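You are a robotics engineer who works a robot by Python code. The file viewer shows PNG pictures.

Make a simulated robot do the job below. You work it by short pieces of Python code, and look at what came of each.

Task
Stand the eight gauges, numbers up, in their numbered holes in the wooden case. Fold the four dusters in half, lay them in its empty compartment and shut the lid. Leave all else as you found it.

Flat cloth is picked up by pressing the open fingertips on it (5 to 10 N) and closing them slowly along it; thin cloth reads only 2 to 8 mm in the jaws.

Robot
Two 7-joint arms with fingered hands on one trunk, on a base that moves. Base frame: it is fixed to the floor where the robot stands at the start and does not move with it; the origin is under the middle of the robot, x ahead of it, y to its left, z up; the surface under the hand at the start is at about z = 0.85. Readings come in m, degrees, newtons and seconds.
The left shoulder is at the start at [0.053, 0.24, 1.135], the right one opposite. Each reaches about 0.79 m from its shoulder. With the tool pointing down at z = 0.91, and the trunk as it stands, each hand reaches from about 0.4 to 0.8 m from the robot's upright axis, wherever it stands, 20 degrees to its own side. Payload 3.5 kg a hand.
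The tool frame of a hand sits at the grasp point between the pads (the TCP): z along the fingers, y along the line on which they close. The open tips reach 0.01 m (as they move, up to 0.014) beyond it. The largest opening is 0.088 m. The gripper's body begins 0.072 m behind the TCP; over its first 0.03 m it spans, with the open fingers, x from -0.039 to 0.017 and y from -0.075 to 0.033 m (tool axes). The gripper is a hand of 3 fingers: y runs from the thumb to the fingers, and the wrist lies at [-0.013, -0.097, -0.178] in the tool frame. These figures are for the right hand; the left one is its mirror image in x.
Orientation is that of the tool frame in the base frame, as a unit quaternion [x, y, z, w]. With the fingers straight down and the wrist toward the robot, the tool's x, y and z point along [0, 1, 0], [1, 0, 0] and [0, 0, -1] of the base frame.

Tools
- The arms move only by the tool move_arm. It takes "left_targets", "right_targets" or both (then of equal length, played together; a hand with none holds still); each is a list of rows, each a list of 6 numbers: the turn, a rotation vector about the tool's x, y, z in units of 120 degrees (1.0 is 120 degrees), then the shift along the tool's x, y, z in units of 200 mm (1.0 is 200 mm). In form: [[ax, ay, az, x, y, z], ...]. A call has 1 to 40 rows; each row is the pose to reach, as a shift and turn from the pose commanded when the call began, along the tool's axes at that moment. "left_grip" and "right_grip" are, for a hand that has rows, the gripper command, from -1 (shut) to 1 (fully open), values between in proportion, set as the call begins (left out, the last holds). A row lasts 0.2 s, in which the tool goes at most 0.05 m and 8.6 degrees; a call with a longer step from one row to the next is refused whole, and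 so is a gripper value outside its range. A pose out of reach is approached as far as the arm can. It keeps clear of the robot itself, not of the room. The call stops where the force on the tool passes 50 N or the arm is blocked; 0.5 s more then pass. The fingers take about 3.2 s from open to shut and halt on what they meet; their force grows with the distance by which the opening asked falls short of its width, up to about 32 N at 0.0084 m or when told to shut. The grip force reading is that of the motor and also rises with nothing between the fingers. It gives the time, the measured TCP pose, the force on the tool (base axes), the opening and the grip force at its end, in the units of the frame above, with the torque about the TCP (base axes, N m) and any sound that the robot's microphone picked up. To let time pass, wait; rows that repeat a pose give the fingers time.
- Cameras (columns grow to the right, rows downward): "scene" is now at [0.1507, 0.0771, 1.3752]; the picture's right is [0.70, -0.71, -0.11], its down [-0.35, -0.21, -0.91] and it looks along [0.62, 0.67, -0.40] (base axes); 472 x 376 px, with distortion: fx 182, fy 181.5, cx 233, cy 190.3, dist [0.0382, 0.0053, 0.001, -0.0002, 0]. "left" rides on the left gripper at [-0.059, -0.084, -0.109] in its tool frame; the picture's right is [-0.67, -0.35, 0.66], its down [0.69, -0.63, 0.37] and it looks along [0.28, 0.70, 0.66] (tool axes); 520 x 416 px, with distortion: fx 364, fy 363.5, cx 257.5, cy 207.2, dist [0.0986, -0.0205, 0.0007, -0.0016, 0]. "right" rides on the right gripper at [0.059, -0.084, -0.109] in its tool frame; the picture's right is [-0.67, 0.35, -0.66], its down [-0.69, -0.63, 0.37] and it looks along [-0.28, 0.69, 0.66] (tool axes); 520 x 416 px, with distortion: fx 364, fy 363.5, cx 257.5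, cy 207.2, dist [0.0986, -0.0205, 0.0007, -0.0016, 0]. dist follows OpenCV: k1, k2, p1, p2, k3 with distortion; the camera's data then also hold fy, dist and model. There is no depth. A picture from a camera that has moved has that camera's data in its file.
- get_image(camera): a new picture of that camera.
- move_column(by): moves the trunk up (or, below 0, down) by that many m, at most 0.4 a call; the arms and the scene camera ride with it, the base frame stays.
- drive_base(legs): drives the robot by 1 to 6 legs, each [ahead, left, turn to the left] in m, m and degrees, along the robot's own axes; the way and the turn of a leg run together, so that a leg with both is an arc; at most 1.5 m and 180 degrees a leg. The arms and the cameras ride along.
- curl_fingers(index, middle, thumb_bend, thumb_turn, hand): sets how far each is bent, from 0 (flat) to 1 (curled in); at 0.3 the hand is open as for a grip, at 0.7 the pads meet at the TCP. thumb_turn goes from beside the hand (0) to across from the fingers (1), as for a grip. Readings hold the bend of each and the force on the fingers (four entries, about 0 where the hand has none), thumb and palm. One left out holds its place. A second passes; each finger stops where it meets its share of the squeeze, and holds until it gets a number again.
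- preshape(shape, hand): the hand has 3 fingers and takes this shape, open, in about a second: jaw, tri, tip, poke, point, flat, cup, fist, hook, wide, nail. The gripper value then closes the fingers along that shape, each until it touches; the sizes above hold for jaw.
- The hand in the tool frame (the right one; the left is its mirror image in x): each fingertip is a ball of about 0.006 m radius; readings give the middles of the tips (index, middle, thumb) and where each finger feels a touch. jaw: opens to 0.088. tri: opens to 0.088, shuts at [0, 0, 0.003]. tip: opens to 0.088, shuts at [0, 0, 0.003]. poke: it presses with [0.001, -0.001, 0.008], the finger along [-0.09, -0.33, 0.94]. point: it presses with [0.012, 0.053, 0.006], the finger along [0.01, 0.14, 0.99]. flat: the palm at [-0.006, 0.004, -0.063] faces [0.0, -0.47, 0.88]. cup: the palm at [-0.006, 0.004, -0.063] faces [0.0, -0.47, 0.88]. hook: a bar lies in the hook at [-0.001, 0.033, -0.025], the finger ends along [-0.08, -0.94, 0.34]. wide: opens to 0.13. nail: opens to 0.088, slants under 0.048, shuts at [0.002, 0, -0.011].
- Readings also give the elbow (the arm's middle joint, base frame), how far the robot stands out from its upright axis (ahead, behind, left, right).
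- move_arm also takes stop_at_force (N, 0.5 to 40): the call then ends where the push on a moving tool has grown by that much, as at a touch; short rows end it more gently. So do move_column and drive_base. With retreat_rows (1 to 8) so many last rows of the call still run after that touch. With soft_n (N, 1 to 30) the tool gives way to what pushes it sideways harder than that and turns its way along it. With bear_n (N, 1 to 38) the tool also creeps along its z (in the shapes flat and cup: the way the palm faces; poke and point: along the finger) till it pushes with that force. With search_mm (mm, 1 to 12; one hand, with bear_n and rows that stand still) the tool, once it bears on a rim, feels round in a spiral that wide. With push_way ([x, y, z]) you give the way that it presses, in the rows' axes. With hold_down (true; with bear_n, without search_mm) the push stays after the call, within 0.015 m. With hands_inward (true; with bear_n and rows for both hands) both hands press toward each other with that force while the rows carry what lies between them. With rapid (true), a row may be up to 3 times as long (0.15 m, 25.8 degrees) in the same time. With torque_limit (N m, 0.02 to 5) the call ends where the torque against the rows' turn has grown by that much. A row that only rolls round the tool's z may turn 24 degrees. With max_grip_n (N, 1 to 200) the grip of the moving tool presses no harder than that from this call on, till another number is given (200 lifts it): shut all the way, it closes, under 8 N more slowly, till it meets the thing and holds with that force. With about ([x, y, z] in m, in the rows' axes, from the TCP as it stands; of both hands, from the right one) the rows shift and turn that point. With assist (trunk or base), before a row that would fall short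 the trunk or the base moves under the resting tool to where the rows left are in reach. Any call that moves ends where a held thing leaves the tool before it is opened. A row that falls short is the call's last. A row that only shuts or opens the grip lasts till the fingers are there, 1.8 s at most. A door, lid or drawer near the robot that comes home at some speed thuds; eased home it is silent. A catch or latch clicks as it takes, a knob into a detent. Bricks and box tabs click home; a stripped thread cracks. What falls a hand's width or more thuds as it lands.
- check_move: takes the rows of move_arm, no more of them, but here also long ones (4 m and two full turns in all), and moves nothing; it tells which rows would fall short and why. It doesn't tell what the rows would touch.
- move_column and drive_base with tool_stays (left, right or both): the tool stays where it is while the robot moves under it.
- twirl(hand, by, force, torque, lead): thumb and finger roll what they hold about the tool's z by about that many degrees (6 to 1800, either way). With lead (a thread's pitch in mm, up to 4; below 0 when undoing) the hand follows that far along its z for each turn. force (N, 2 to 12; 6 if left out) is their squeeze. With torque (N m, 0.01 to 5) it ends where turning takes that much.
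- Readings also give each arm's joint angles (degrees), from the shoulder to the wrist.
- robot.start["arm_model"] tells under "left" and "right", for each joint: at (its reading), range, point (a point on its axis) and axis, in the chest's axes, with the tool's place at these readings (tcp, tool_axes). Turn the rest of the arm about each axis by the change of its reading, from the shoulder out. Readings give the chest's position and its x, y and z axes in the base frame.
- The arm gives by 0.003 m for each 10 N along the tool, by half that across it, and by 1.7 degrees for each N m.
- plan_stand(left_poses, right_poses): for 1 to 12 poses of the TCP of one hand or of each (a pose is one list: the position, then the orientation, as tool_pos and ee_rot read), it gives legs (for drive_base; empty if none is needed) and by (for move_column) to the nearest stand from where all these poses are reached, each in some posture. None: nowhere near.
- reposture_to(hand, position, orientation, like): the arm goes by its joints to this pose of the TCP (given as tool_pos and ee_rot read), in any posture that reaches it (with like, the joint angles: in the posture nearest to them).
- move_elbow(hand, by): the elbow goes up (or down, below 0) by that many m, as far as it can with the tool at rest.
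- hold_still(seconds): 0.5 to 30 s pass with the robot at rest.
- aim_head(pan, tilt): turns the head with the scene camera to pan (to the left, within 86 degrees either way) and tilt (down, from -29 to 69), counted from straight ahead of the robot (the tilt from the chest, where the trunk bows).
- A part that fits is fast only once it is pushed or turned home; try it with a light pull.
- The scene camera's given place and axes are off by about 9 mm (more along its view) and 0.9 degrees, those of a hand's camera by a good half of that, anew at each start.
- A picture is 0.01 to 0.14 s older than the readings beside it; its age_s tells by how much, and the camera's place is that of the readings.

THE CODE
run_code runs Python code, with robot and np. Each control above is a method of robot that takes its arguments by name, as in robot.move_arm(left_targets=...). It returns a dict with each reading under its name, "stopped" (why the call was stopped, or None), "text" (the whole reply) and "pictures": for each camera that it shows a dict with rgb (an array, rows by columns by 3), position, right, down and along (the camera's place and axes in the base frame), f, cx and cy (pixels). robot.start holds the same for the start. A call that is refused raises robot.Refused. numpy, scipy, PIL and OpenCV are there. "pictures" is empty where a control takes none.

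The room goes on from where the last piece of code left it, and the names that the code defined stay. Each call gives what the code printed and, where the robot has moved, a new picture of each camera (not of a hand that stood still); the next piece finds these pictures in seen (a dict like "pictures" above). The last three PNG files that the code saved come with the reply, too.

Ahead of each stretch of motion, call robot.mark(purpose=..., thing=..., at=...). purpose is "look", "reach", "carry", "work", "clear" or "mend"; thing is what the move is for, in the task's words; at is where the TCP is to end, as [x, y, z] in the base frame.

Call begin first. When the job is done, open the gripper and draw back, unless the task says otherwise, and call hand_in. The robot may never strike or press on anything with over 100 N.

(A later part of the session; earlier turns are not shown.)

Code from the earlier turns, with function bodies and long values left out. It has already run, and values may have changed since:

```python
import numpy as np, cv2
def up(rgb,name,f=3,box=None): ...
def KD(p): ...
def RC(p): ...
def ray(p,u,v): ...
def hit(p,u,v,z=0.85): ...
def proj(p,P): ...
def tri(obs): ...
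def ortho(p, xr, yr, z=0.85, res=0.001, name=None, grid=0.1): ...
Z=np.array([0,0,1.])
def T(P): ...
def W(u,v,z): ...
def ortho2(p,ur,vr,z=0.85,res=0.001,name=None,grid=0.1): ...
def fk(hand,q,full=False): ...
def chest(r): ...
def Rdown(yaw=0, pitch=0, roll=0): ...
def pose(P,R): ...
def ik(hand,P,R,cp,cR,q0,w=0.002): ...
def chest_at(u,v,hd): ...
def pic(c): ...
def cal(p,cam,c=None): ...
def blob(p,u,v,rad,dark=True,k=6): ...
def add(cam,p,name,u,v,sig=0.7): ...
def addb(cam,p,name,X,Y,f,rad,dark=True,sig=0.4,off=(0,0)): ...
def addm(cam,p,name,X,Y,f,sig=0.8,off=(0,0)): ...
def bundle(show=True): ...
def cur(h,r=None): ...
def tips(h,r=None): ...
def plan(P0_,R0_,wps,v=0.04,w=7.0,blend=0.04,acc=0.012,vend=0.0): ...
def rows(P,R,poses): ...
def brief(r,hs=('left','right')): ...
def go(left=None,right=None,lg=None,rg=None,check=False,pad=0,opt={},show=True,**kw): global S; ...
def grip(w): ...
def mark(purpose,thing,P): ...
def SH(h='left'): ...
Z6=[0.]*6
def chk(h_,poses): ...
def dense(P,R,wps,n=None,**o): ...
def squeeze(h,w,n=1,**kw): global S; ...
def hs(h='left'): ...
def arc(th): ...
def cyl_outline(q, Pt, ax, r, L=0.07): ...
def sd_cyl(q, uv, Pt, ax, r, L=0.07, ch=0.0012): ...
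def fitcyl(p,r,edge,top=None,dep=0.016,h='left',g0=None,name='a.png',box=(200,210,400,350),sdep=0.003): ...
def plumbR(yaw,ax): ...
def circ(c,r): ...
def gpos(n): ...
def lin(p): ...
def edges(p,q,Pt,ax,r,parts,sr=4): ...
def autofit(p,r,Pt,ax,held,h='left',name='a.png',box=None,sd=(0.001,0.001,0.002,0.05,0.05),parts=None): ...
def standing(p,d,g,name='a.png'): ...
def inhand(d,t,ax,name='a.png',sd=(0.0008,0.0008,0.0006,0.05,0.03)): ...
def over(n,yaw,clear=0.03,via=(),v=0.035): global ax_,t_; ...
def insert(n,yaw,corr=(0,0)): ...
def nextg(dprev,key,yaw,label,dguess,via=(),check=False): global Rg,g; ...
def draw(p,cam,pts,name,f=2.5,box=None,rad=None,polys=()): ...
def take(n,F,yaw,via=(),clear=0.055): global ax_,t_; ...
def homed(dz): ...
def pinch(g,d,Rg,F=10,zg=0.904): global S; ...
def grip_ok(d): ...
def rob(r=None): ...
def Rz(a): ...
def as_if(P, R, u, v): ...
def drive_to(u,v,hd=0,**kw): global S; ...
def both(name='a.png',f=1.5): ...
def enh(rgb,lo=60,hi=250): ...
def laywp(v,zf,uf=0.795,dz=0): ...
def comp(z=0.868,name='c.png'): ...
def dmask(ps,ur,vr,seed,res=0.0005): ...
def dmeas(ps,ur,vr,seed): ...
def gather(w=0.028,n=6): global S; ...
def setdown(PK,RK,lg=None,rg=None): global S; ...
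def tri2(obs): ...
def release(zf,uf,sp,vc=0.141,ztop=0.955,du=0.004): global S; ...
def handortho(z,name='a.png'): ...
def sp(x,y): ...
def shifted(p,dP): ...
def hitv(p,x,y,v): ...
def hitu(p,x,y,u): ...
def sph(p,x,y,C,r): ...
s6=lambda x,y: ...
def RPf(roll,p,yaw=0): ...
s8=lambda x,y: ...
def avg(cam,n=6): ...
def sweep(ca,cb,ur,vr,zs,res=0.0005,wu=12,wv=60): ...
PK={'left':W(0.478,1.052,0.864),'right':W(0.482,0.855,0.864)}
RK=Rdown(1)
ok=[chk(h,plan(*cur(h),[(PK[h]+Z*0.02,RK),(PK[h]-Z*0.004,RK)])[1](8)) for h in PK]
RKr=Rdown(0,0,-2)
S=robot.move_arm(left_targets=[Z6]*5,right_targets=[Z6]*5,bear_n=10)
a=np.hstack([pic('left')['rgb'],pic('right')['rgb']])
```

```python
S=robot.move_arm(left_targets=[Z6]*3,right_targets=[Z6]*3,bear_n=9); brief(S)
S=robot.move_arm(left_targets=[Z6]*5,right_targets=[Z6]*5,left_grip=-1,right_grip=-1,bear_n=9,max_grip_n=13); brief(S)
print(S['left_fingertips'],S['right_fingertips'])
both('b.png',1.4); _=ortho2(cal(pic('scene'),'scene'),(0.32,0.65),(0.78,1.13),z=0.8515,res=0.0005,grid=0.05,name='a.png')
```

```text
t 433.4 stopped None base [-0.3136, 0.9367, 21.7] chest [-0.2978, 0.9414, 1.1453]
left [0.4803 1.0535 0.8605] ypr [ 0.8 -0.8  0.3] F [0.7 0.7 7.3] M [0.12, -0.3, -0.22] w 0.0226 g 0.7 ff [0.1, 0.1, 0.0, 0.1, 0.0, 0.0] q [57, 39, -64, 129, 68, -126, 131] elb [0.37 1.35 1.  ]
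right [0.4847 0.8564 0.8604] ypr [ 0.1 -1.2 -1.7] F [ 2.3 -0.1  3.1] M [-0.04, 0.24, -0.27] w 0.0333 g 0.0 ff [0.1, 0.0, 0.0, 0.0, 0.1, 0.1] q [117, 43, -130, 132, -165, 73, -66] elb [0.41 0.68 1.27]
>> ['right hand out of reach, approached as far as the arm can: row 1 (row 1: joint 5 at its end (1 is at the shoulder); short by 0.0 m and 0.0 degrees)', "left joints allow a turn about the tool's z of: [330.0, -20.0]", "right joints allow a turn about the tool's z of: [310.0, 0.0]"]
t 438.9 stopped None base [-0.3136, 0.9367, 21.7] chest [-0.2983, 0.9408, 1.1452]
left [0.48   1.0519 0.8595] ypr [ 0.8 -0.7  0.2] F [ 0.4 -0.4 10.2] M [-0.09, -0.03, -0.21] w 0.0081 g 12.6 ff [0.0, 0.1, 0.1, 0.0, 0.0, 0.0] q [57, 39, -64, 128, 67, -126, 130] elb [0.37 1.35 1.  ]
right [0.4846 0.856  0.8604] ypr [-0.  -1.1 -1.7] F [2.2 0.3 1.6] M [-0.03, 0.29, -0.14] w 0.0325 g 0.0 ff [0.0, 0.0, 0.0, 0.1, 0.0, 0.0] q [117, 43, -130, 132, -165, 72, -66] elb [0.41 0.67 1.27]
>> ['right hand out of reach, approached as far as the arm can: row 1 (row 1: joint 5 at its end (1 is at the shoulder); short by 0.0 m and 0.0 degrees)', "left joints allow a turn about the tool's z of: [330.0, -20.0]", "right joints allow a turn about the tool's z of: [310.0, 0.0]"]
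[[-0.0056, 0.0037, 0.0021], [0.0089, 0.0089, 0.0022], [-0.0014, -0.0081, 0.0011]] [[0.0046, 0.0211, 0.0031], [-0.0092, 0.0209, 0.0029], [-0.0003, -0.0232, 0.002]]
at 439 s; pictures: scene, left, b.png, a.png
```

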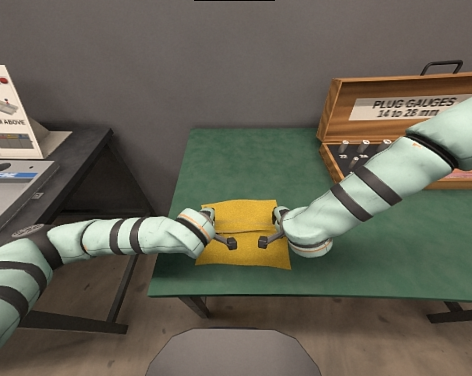

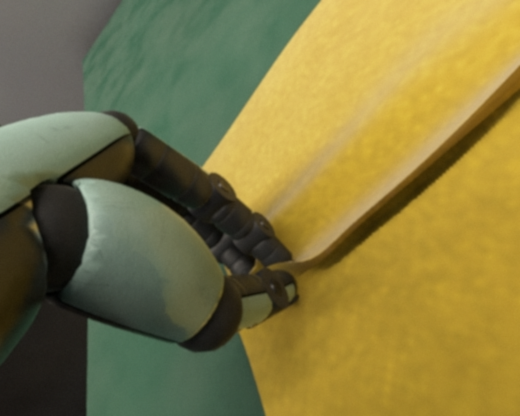

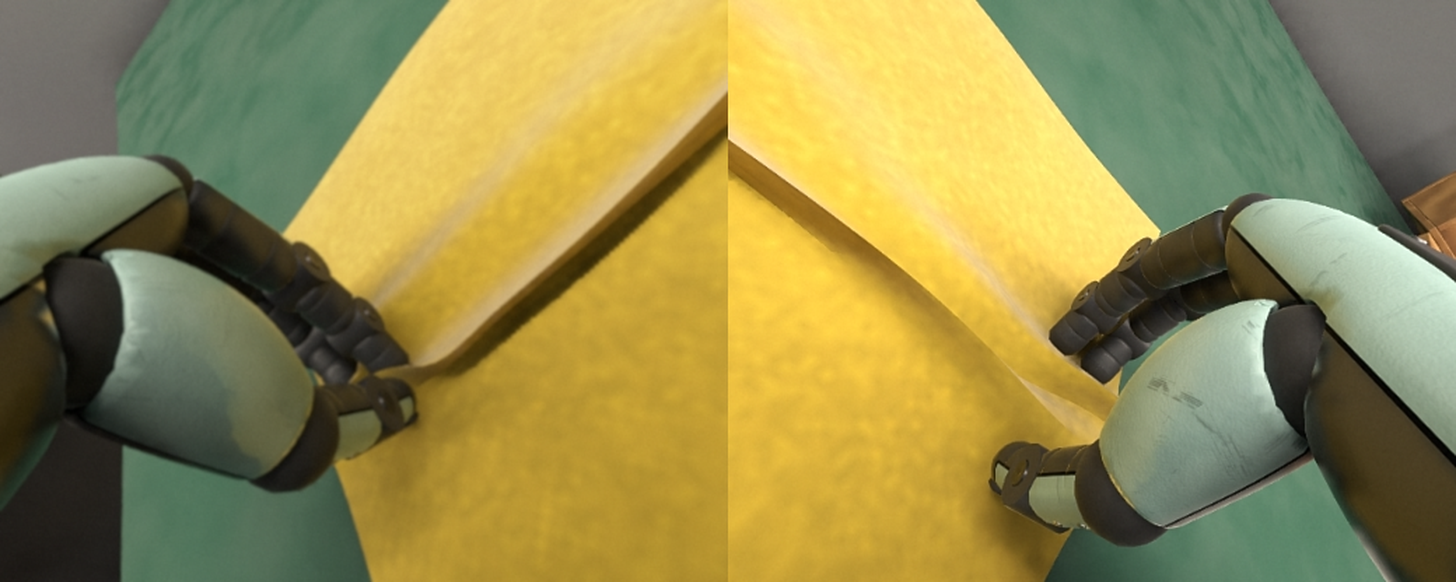

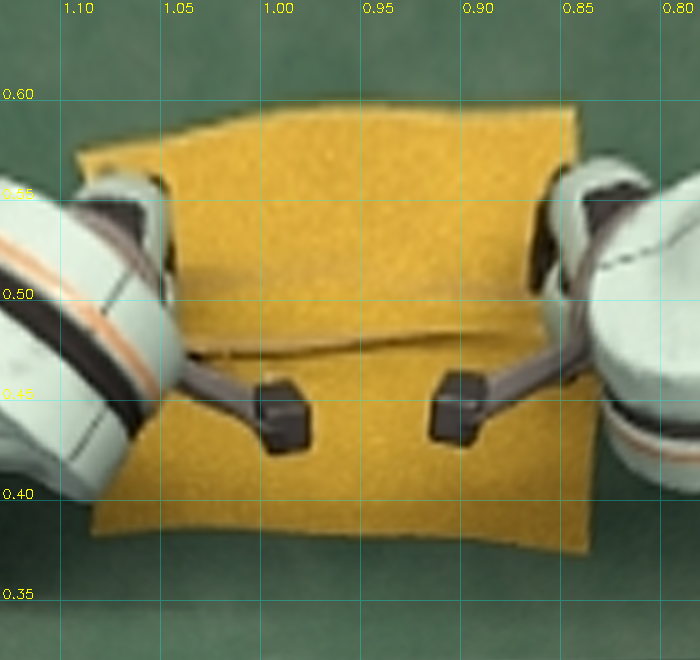

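```python
RKr=Rdown(-1,0,-7); Pr=W(0.484,0.857,0.8612)
print(chk('right',[(Pr,RKr),(Pr-Z*0.008,RKr)]))
go(right=[(Pr,RKr)],opt=dict(v=0.006,acc=0.004,w=3))
S=robot.move_arm(right_targets=[Z6]*4,bear_n=9); brief(S,['right'])
a=pic('right')['rgb']
if T(S['right_wrist_force'])[2]>6:
    S=robot.move_arm(right_targets=[Z6]*6,right_grip=-1,bear_n=9,max_grip_n=13); brief(S,['right']); print(S['right_fingertips'])
up(np.hstack([a,pic('right')['rgb']]),'b.png',1.4); _=ortho2(cal(pic('scene'),'scene'),(0.32,0.65),(0.78,1.13),z=0.8515,res=0.0005,grid=0.05,name='a.png')
```

```text
every row is in reach
t 440.7 stopped None base [-0.3136, 0.9367, 21.7] chest [-0.2985, 0.9408, 1.1453]
right [0.4847 0.8574 0.861 ] ypr [-0.8 -2.6 -6.4] F [0.  0.1 0.2] M [-0.12, -0.06, -0.17] w 0.0317 g 0.1 ff [0.0, 0.0, 0.0, 0.1, 0.0, 0.1] q [119, 39, -130, 130, -159, 75, -68] elb [0.42 0.7  1.27]
>> ["right joints allow a turn about the tool's z of: [310.0, -10.0]"]
t 441.7 stopped None base [-0.3136, 0.9367, 21.7] chest [-0.2995, 0.9405, 1.1454]
right [0.4849 0.8579 0.8607] ypr [-0.8 -3.  -6.1] F [ 1.1 -0.9  8.9] M [0.1, -0.29, -0.1] w 0.0312 g 0.0 ff [0.8, 0.0, 0.1, 0.0, 0.0, 0.0] q [119, 39, -130, 130, -160, 75, -68] elb [0.42 0.7  1.27]
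>> ["right joints allow a turn about the tool's z of: [310.0, -10.0]"]
t 443.1 stopped None base [-0.3136, 0.9366, 21.7] chest [-0.2994, 0.9403, 1.1453]
right [0.4849 0.8576 0.8605] ypr [-0.8 -2.8 -6.1] F [ 0.7 -1.6  8.8] M [-0.03, 0.11, -0.23] w 0.0317 g 0.0 ff [0.4, 0.0, 0.1, 0.0, 0.0, 0.0] q [119, 39, -130, 130, -159, 75, -68] elb [0.42 0.7  1.27]
>> ["right joints allow a turn about the tool's z of: [310.0, -10.0]"]
[[0.0046, 0.0199, 0.0033], [-0.0092, 0.0209, 0.0029], [-0.0003, -0.0232, 0.002]]
at 443 s; pictures: scene, right, b.png, a.png
```

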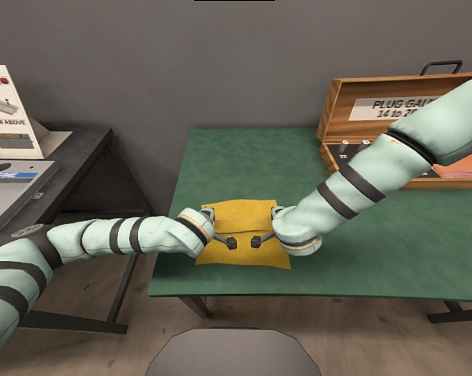

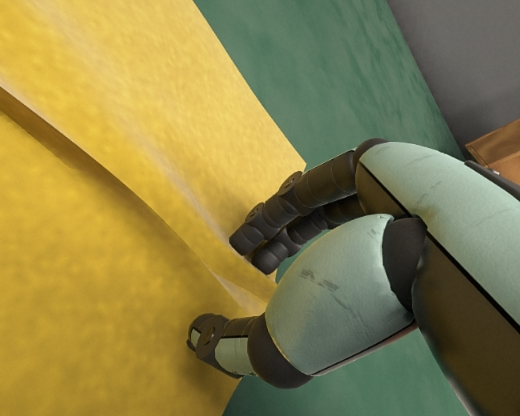

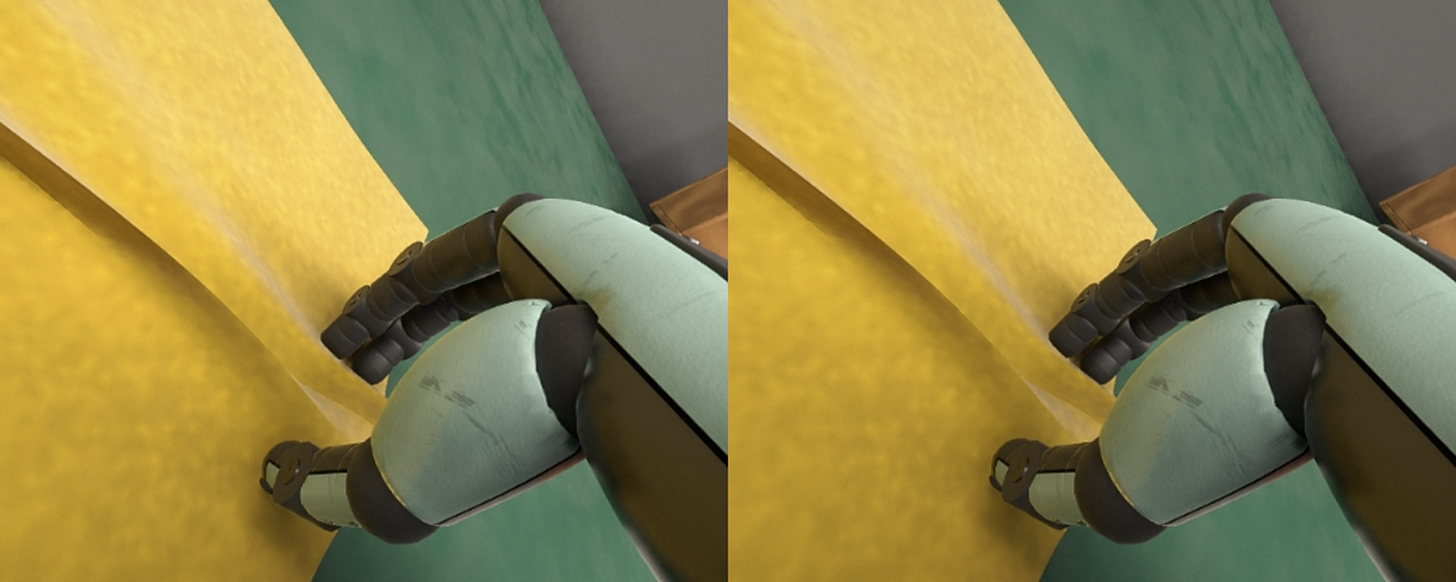

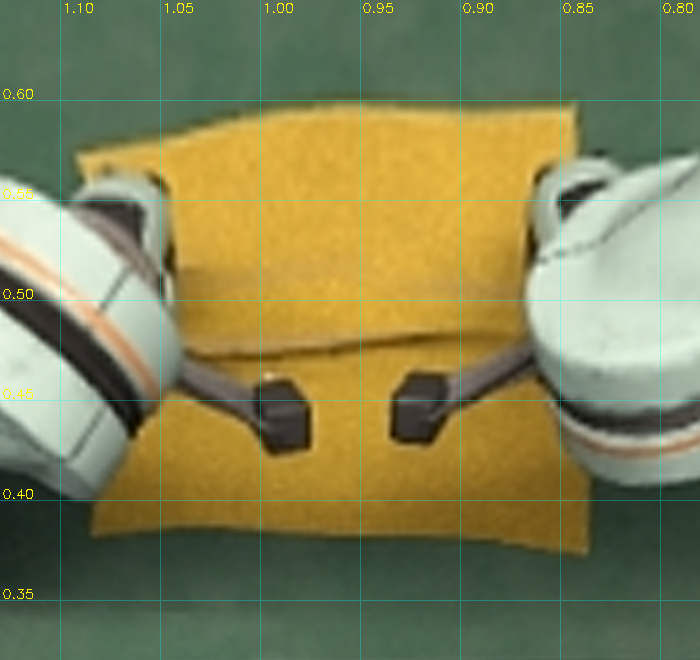

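```python
print(S['text'][-900:])
S=robot.move_arm(right_targets=[Z6]*3,right_grip=grip(0.016),bear_n=9); brief(S,['right']); print(S['right_fingertips'],S['right_bend'])
up(pic('right')['rgb'],'b.png',2)
```

```text
e_rot: [0.563, 0.824, -0.031, 0.05]
right_wrist_force: [1.3, -1.2, 8.8]
right_mean force: [0.04, -1.27, 9.82]
right_wrist_torque: [-0.03, 0.11, -0.23]
right_width: 0.0317
right_grip_force: 0.0
right_shape: jaw
right_bend: [0.57, 0.57, 0.55, 1.0]
right_finger forces: [0.4, 0.0, 0.1, 0.0, 0.0, 0.0]
right_fingertips: [[0.0046, 0.0199, 0.0033], [-0.0092, 0.0209, 0.0029], [-0.0003, -0.0232, 0.002]]
right_touch: [[0.0078, 0.0213, 0.0107], -, -]
right_joint angles: [118.7, 38.8, -129.7, 129.7, -159.3, 75.1, -68.2]
right_elbow: [0.12, 0.806, 1.271]
right joints allow a turn about the tool's z of: [310.0, -10.0]
trunk travel left (down, up): [-0.222, 0.232]
robot x, y, heading: [-0.3136, 0.9366, 21.7]
stands out: [0.47, 0.26, 0.43, 0.35]
chest position: [-0.2994, 0.9403, 1.1453]
chest axes: [[0.918, 0.3693, -0.1443], [-0.3732, 0.9278, 0.0004], [0.134, 0.0535, 0.9895]]
head pan, tilt: [-0.1, 42.1]
t 449.0 stopped None base [-0.3136, 0.9367, 21.7] chest [-0.2999, 0.9404, 1.1454]
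right [0.4846 0.8583 0.8616] ypr [-0.8 -2.9 -6.2] F [-1.1  0.5 10.7] M [0.07, -0.24, -0.37] w 0.0289 g 0.0 ff [0.7, 0.0, 0.0, 0.0, 0.0, 0.0] q [119, 39, -130, 130, -159, 75, -68] elb [0.42 0.7  1.27]
>> ["right joints allow a turn about the tool's z of: [310.0, -10.0]"]
[[0.0057, 0.0214, 0.0043], [-0.0092, 0.0209, 0.0029], [-0.0002, -0.0228, 0.0023]] [0.56, 0.57, 0.55, 1.0]
at 449 s; pictures: scene, b.png
```

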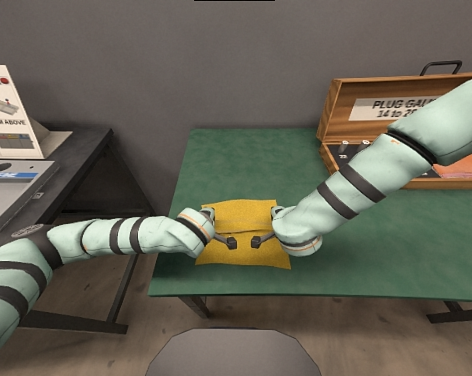

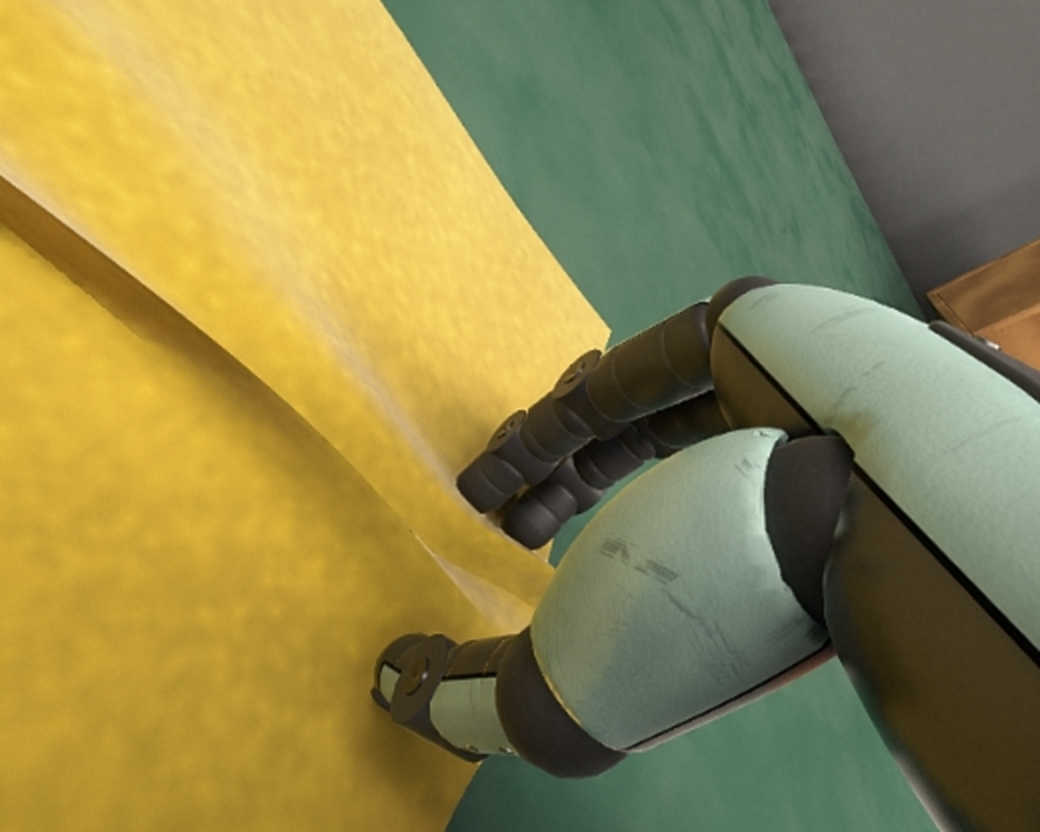

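```python
mark('mend','yellow duster',W(0.486,0.872,0.861))
RKr=Rdown(0,0,-3.5)
go(right=[(W(0.485,0.860,0.872),None,0.006),(W(0.486,0.872,0.875),RKr,0.008)],rg=grip(0.05),opt=dict(v=0.008,acc=0.004,w=3,blend=0.005)); print(S['right_fingertips'],S['right_bend'])
print(chk('right',[(W(0.486,0.872,0.865),RKr),(W(0.486,0.872,0.853),RKr)]))
up(pic('right')['rgb'],'b.png',2); _=ortho2(cal(pic('right'),'right'),(0.44,0.62),(0.82,0.98),z=0.8515,res=0.0003,grid=0.02,name='a.png')
```

```text
t 450.5 stopped None base [-0.3136, 0.9367, 21.7] chest [-0.2985, 0.9407, 1.1452]
right [0.4863 0.871  0.8716] ypr [ 0.2 -1.4 -3.4] F [ 0.8 -1.1  0.3] M [-0.03, 0.09, -0.31] w 0.0504 g 0.0 ff [0.0, 0.0, 0.1, 0.1, 0.0, 0.0] q [119, 41, -128, 130, -159, 73, -68] elb [0.41 0.69 1.28]
>> ["right joints allow a turn about the tool's z of: [310.0, -180.0]"]
[[0.0049, 0.0307, 0.0035], [-0.0091, 0.031, 0.0018], [-0.0005, -0.0321, 0.0021]] [0.47, 0.47, 0.47, 1.0]
every row is in reach
at 451 s; pictures: scene, right, b.png, a.png
```

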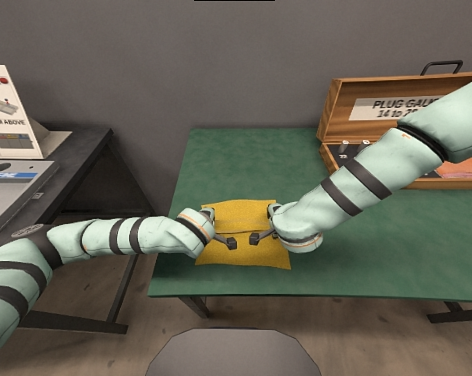

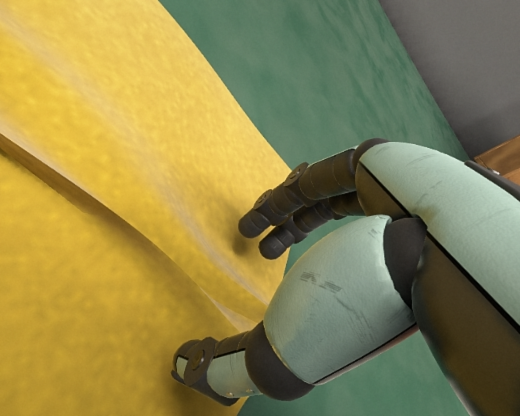

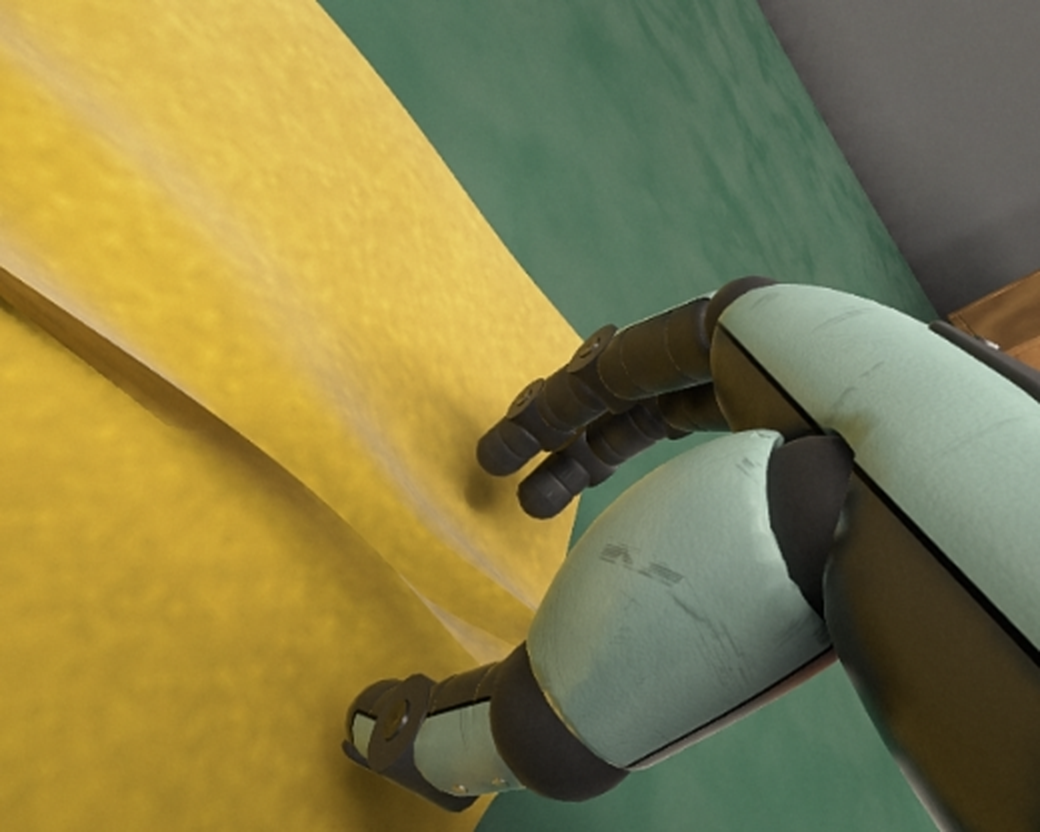

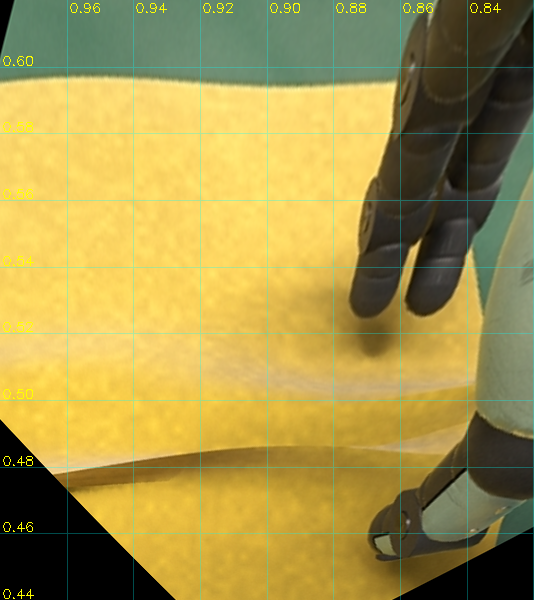

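```python
go(right=[(W(0.484,0.867,0.8635),RKr,0.005)],rg=grip(0.038),opt=dict(v=0.005,acc=0.004),show=False)
S=robot.move_arm(right_targets=[Z6]*4,bear_n=8); brief(S,['right'])
a=pic('right')['rgb']
S=robot.move_arm(right_targets=[Z6]*2,right_grip=-1,bear_n=8,max_grip_n=13); brief(S,['right']); print(S['right_fingertips'],S['right_touch'])
up(np.hstack([a,pic('right')['rgb']]),'b.png',1.4); _=ortho2(cal(pic('scene'),'scene'),(0.32,0.65),(0.78,1.13),z=0.8515,res=0.0005,grid=0.05,name='a.png')
```

```text
t 452.5 stopped None base [-0.3136, 0.9367, 21.7] chest [-0.2993, 0.9405, 1.1454]
right [0.4844 0.8668 0.8603] ypr [-0.2 -1.7 -3.2] F [-0.  -0.6 11. ] M [-0.11, -0.01, -0.26] w 0.0374 g 0.0 ff [0.1, 0.0, 0.0, 0.0, 0.1, 0.1] q [117, 40, -129, 130, -162, 74, -66] elb [0.42 0.69 1.27]
>> ["right joints allow a turn about the tool's z of: [310.0, 0.0]"]
t 455.2 stopped None base [-0.3136, 0.9367, 21.7] chest [-0.2989, 0.9408, 1.1453]
right [0.4848 0.867  0.8594] ypr [-0.2 -1.5 -3.2] F [ 1.9 -1.9  5.3] M [0.02, -0.11, -0.24] w 0.0117 g 13.5 ff [0.0, 0.1, 0.0, 0.0, 0.0, 0.0] q [117, 40, -129, 130, -162, 74, -67] elb [0.42 0.69 1.26]
>> ["right joints allow a turn about the tool's z of: [310.0, 0.0]"]
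Traceback (most recent call last):
  File "code160", line 4, in <module>
    S=robot.move_arm(right_targets=[Z6]*2,right_grip=-1,bear_n=8,max_grip_n=13); brief(S,['right']); print(S['right_fingertips'],S['right_touch'])
                                                                                                                                 ~^^^^^^^^^^^^^^^
KeyError: 'right_touch'
at 455 s; pictures: scene, right
```

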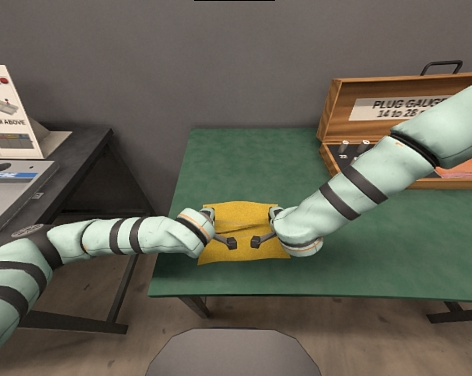

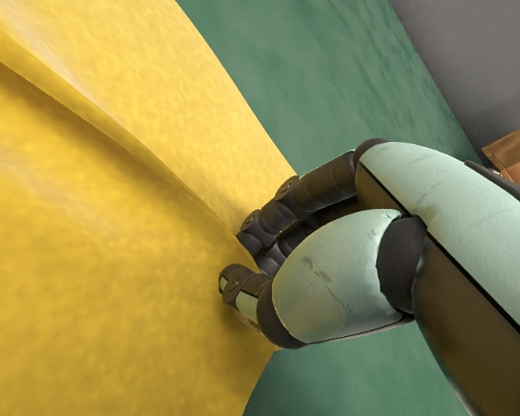

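```python
print(S['right_fingertips'])
a0=ortho2(cal(pic('scene'),'scene'),(0.32,0.65),(0.78,1.13),z=0.8515,res=0.0005,grid=0.05)
mark('work','yellow duster',W(0.49,0.867,1.0))
PL=W(0.480,1.0515,0.864); PR=W(0.484,0.8675,0.864)
go(left=[(PL+Z*0.004,RK,0.003),(PL+Z*0.045,RK,0.008)],right=[(PR+Z*0.004,RKr,0.003),(PR+Z*0.045,Rdown(1),0.008)],opt=dict(v=0.008,acc=0.003,blend=0.002,vend=0.004))
print(S['left_fingertips'],S['right_fingertips'])
a1=ortho2(cal(pic('scene'),'scene'),(0.32,0.65),(0.78,1.13),z=0.8515,res=0.0005,grid=0.05); up(np.hstack([a0,a1]),'a.png',1)
both('b.png',1.4)
```

```text
[[0.0054, 0.0142, 0.0016], [-0.0097, 0.0098, 0.0021], [0.0014, 0.0004, -0.0012]]
t 457.6 stopped None base [-0.3136, 0.9367, 21.7] chest [-0.2978, 0.9414, 1.1452]
left [0.48   1.0527 0.9054] ypr [ 0.8 -0.1 -0.1] F [-0.1  0.8 -0.6] M [-0.08, -0.21, -0.16] w 0.006 g 13.5 ff [0.0, 0.1, 0.0, 0.0, 0.1, 0.0] q [63, 40, -60, 131, 81, -133, 137] elb [0.39 1.35 1.03]
right [0.4834 0.8678 0.906 ] ypr [ 1.1  0.2 -0.3] F [ 1.7 -1.6  1.3] M [0.12, 0.28, -0.23] w 0.0112 g 13.5 ff [0.0, 0.0, 0.0, 0.1, 0.0, 0.0] q [123, 48, -127, 135, -156, 69, -70] elb [0.39 0.66 1.3 ]
>> ["left joints allow a turn about the tool's z of: [330.0, -20.0]", "right joints allow a turn about the tool's z of: [290.0, -190.0]"]
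[[-0.0062, 0.0037, 0.0035], [0.0092, 0.0085, 0.0023], [-0.0004, -0.0069, 0.0015]] [[0.0038, 0.0148, 0.0028], [-0.0097, 0.0098, 0.0021], [0.0014, 0.0004, -0.0012]]
at 458 s; pictures: scene, right, left, a.png, b.png
```

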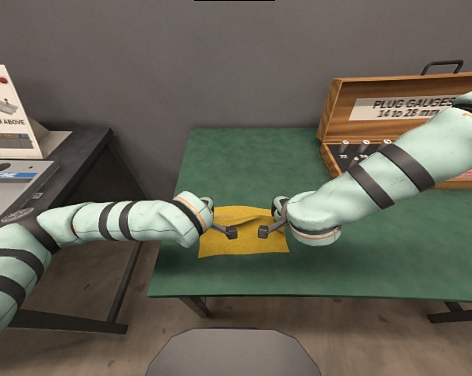

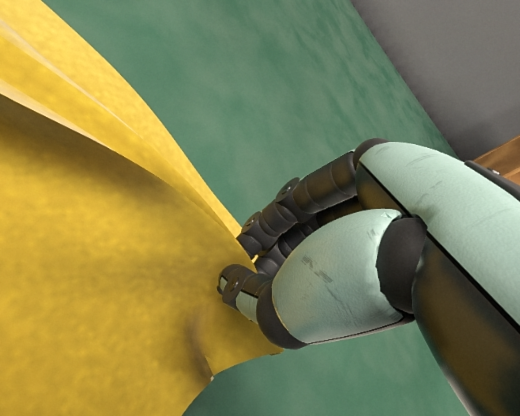

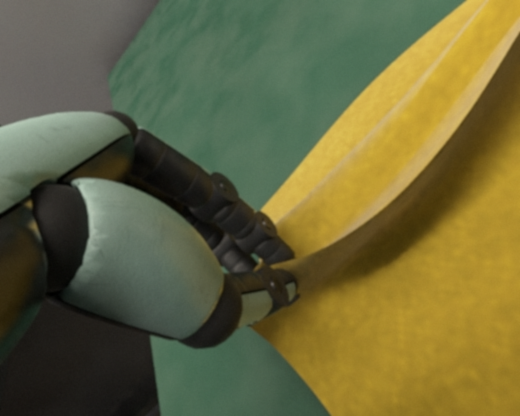

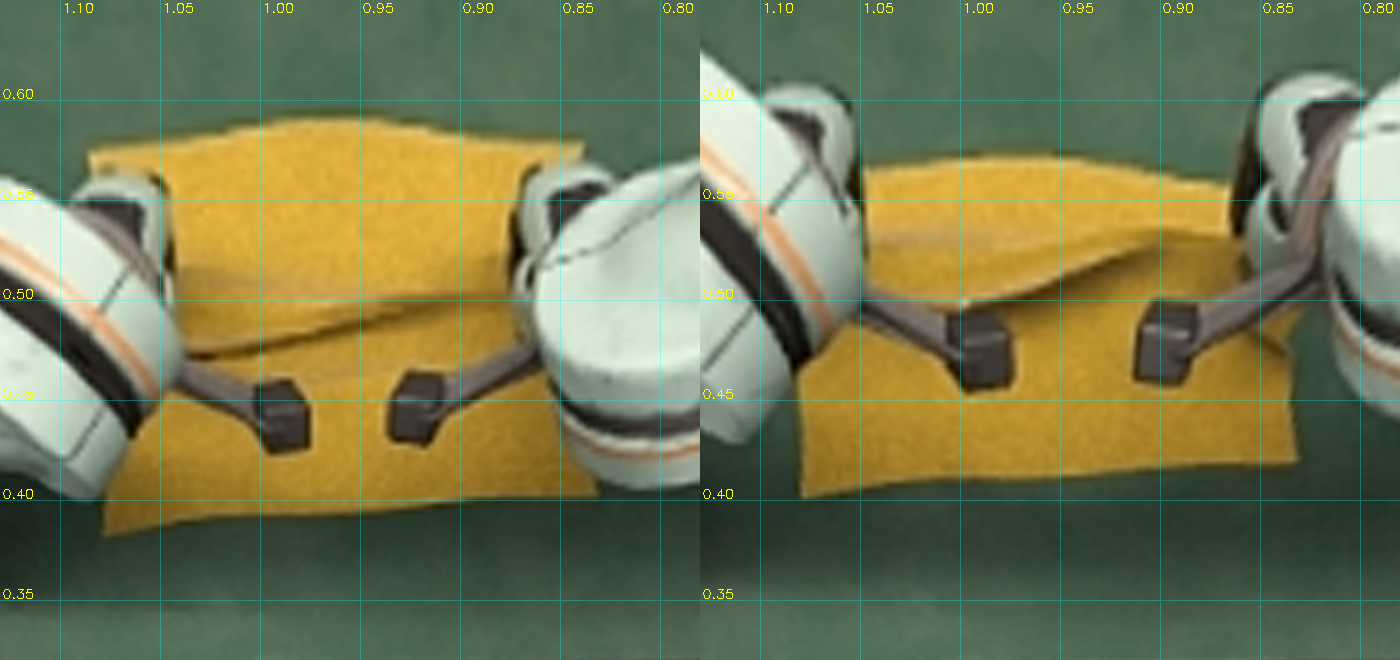

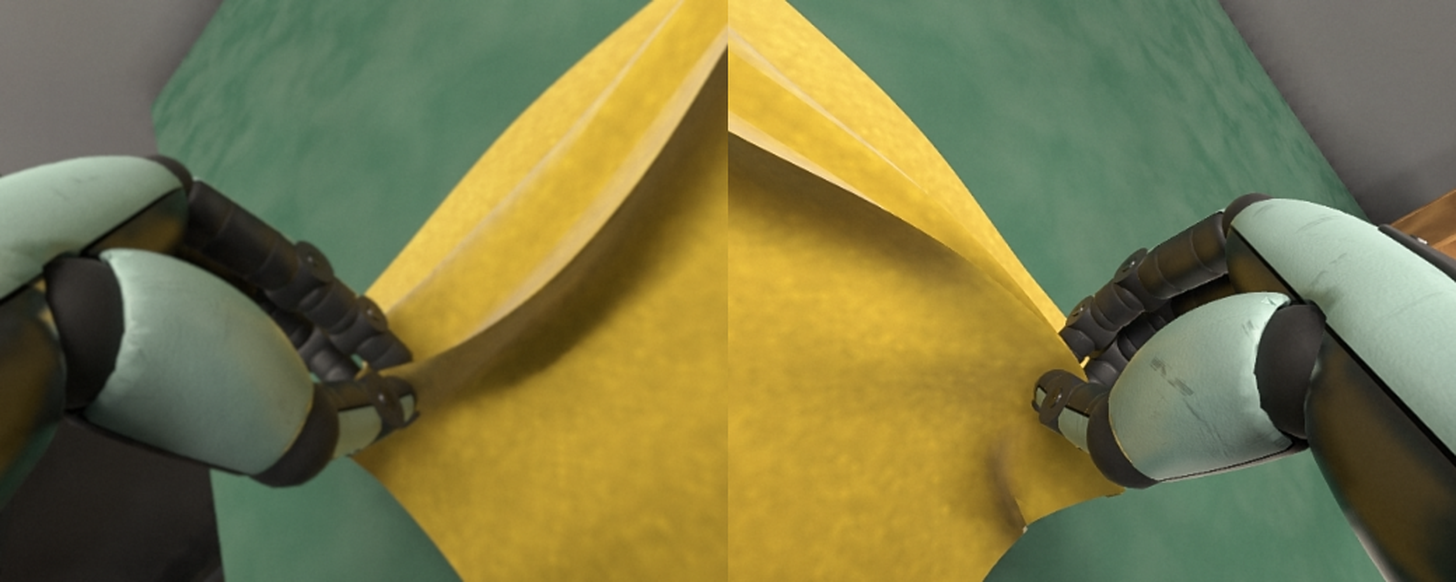

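```python
mark('mend','yellow duster',W(0.487,1.05,0.885))
go(left=[(W(0.481,1.052,0.912),RK,0.003),(W(0.488,1.052,0.916),None,0.003)],lg=grip(0.066),opt=dict(v=0.003,acc=0.002,blend=0.003),pad=4)
plC,prC,psC=pic('left'),pic('right'),pic('scene')
up(np.hstack([plC['rgb'],prC['rgb']]),'b.png',1.4); _=ortho2(cal(psC,'scene'),(0.32,0.65),(0.78,1.13),z=0.8515,res=0.0005,grid=0.05,name='a.png')
```

```text
t 459.6 stopped None base [-0.3136, 0.9367, 21.7] chest [-0.2977, 0.9415, 1.1452]
left [0.4875 1.0519 0.9163] ypr [1.3 0.2 0.3] F [-1.5  0.8 -0.2] M [-0.14, -0.21, -0.23] w 0.0658 g 0.2 ff [0.0, 0.0, 0.1, 0.0, 0.1, 0.0] q [65, 40, -59, 130, 85, -134, 138] elb [0.39 1.34 1.04]
>> ["left joints allow a turn about the tool's z of: [180.0, -20.0]"]
at 460 s; pictures: scene, left, b.png, a.png
```

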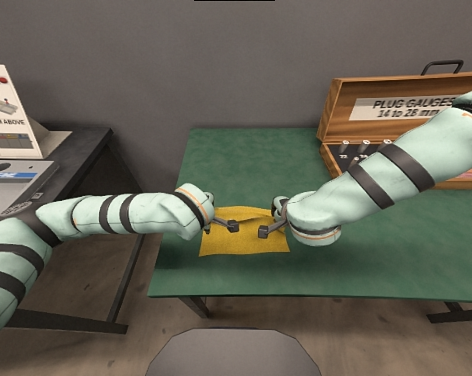

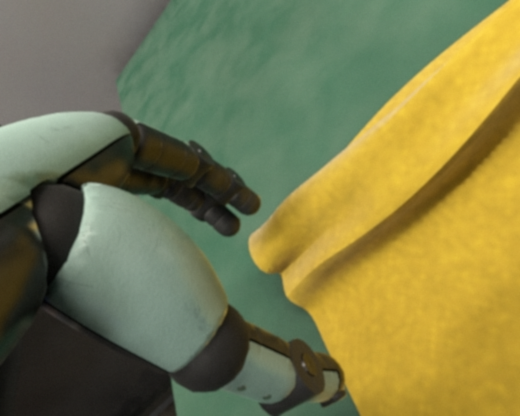

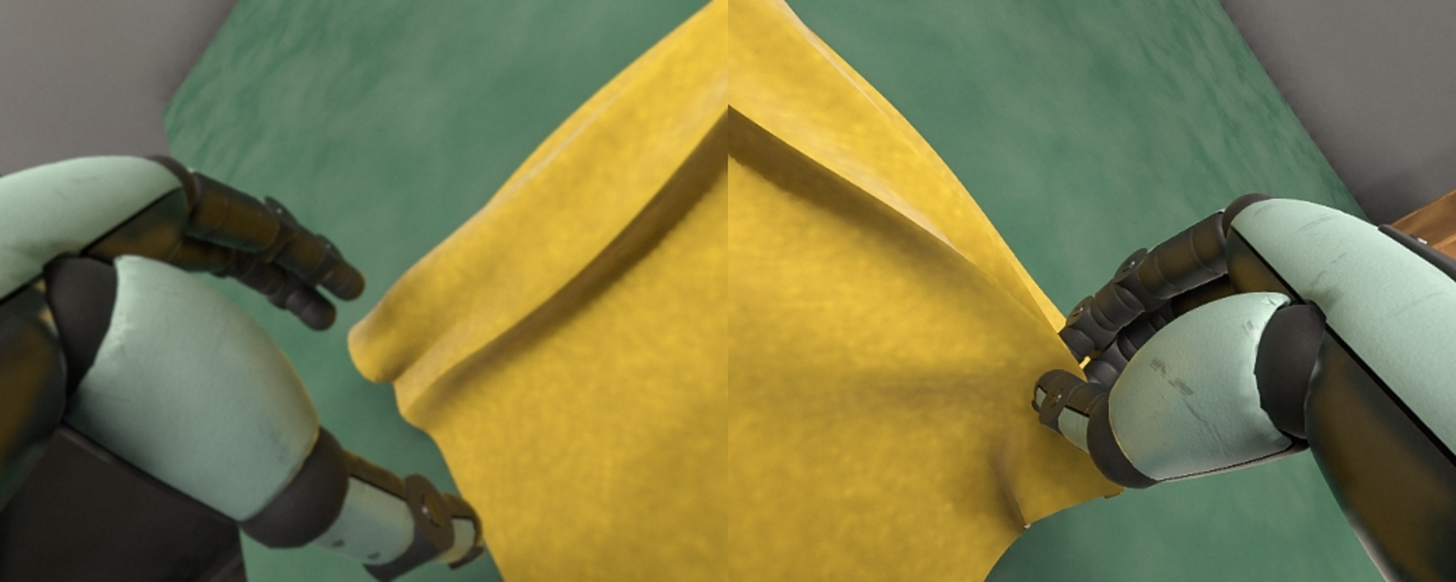

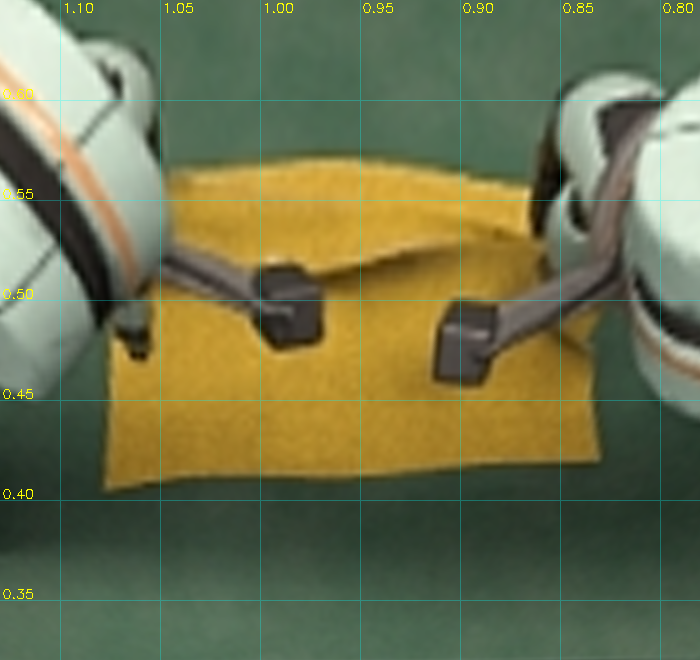

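```python
import inspect
brief(S)
plD=pic('left'); prD=pic('right'); psD=pic('scene')
up(plD['rgb'],'a.png',2); up(prD['rgb'],'b.png',2); up(psD['rgb'],'c.png',2.5)
```

```text
t 459.6 stopped None base [-0.3136, 0.9367, 21.7] chest [-0.2977, 0.9415, 1.1452]
left [0.4875 1.0519 0.9163] ypr [1.3 0.2 0.3] F [-1.5  0.8 -0.2] M [-0.14, -0.21, -0.23] w 0.0658 g 0.2 ff [0.0, 0.0, 0.1, 0.0, 0.1, 0.0] q [65, 40, -59, 130, 85, -134, 138] elb [0.39 1.34 1.04]
right [0.4836 0.8678 0.9058] ypr [ 1.1  0.2 -0.4] F [ 0.7  0.1 -0.2] M [-0.01, 0.06, -0.35] w 0.0112 g 13.1 ff [0.1, 0.0, 0.1, 0.1, 0.1, 0.0] q [123, 48, -127, 135, -156, 69, -70] elb [0.39 0.66 1.3 ]
>> ["left joints allow a turn about the tool's z of: [180.0, -20.0]"]
at 460 s; pictures: a.png, b.png, c.png
```

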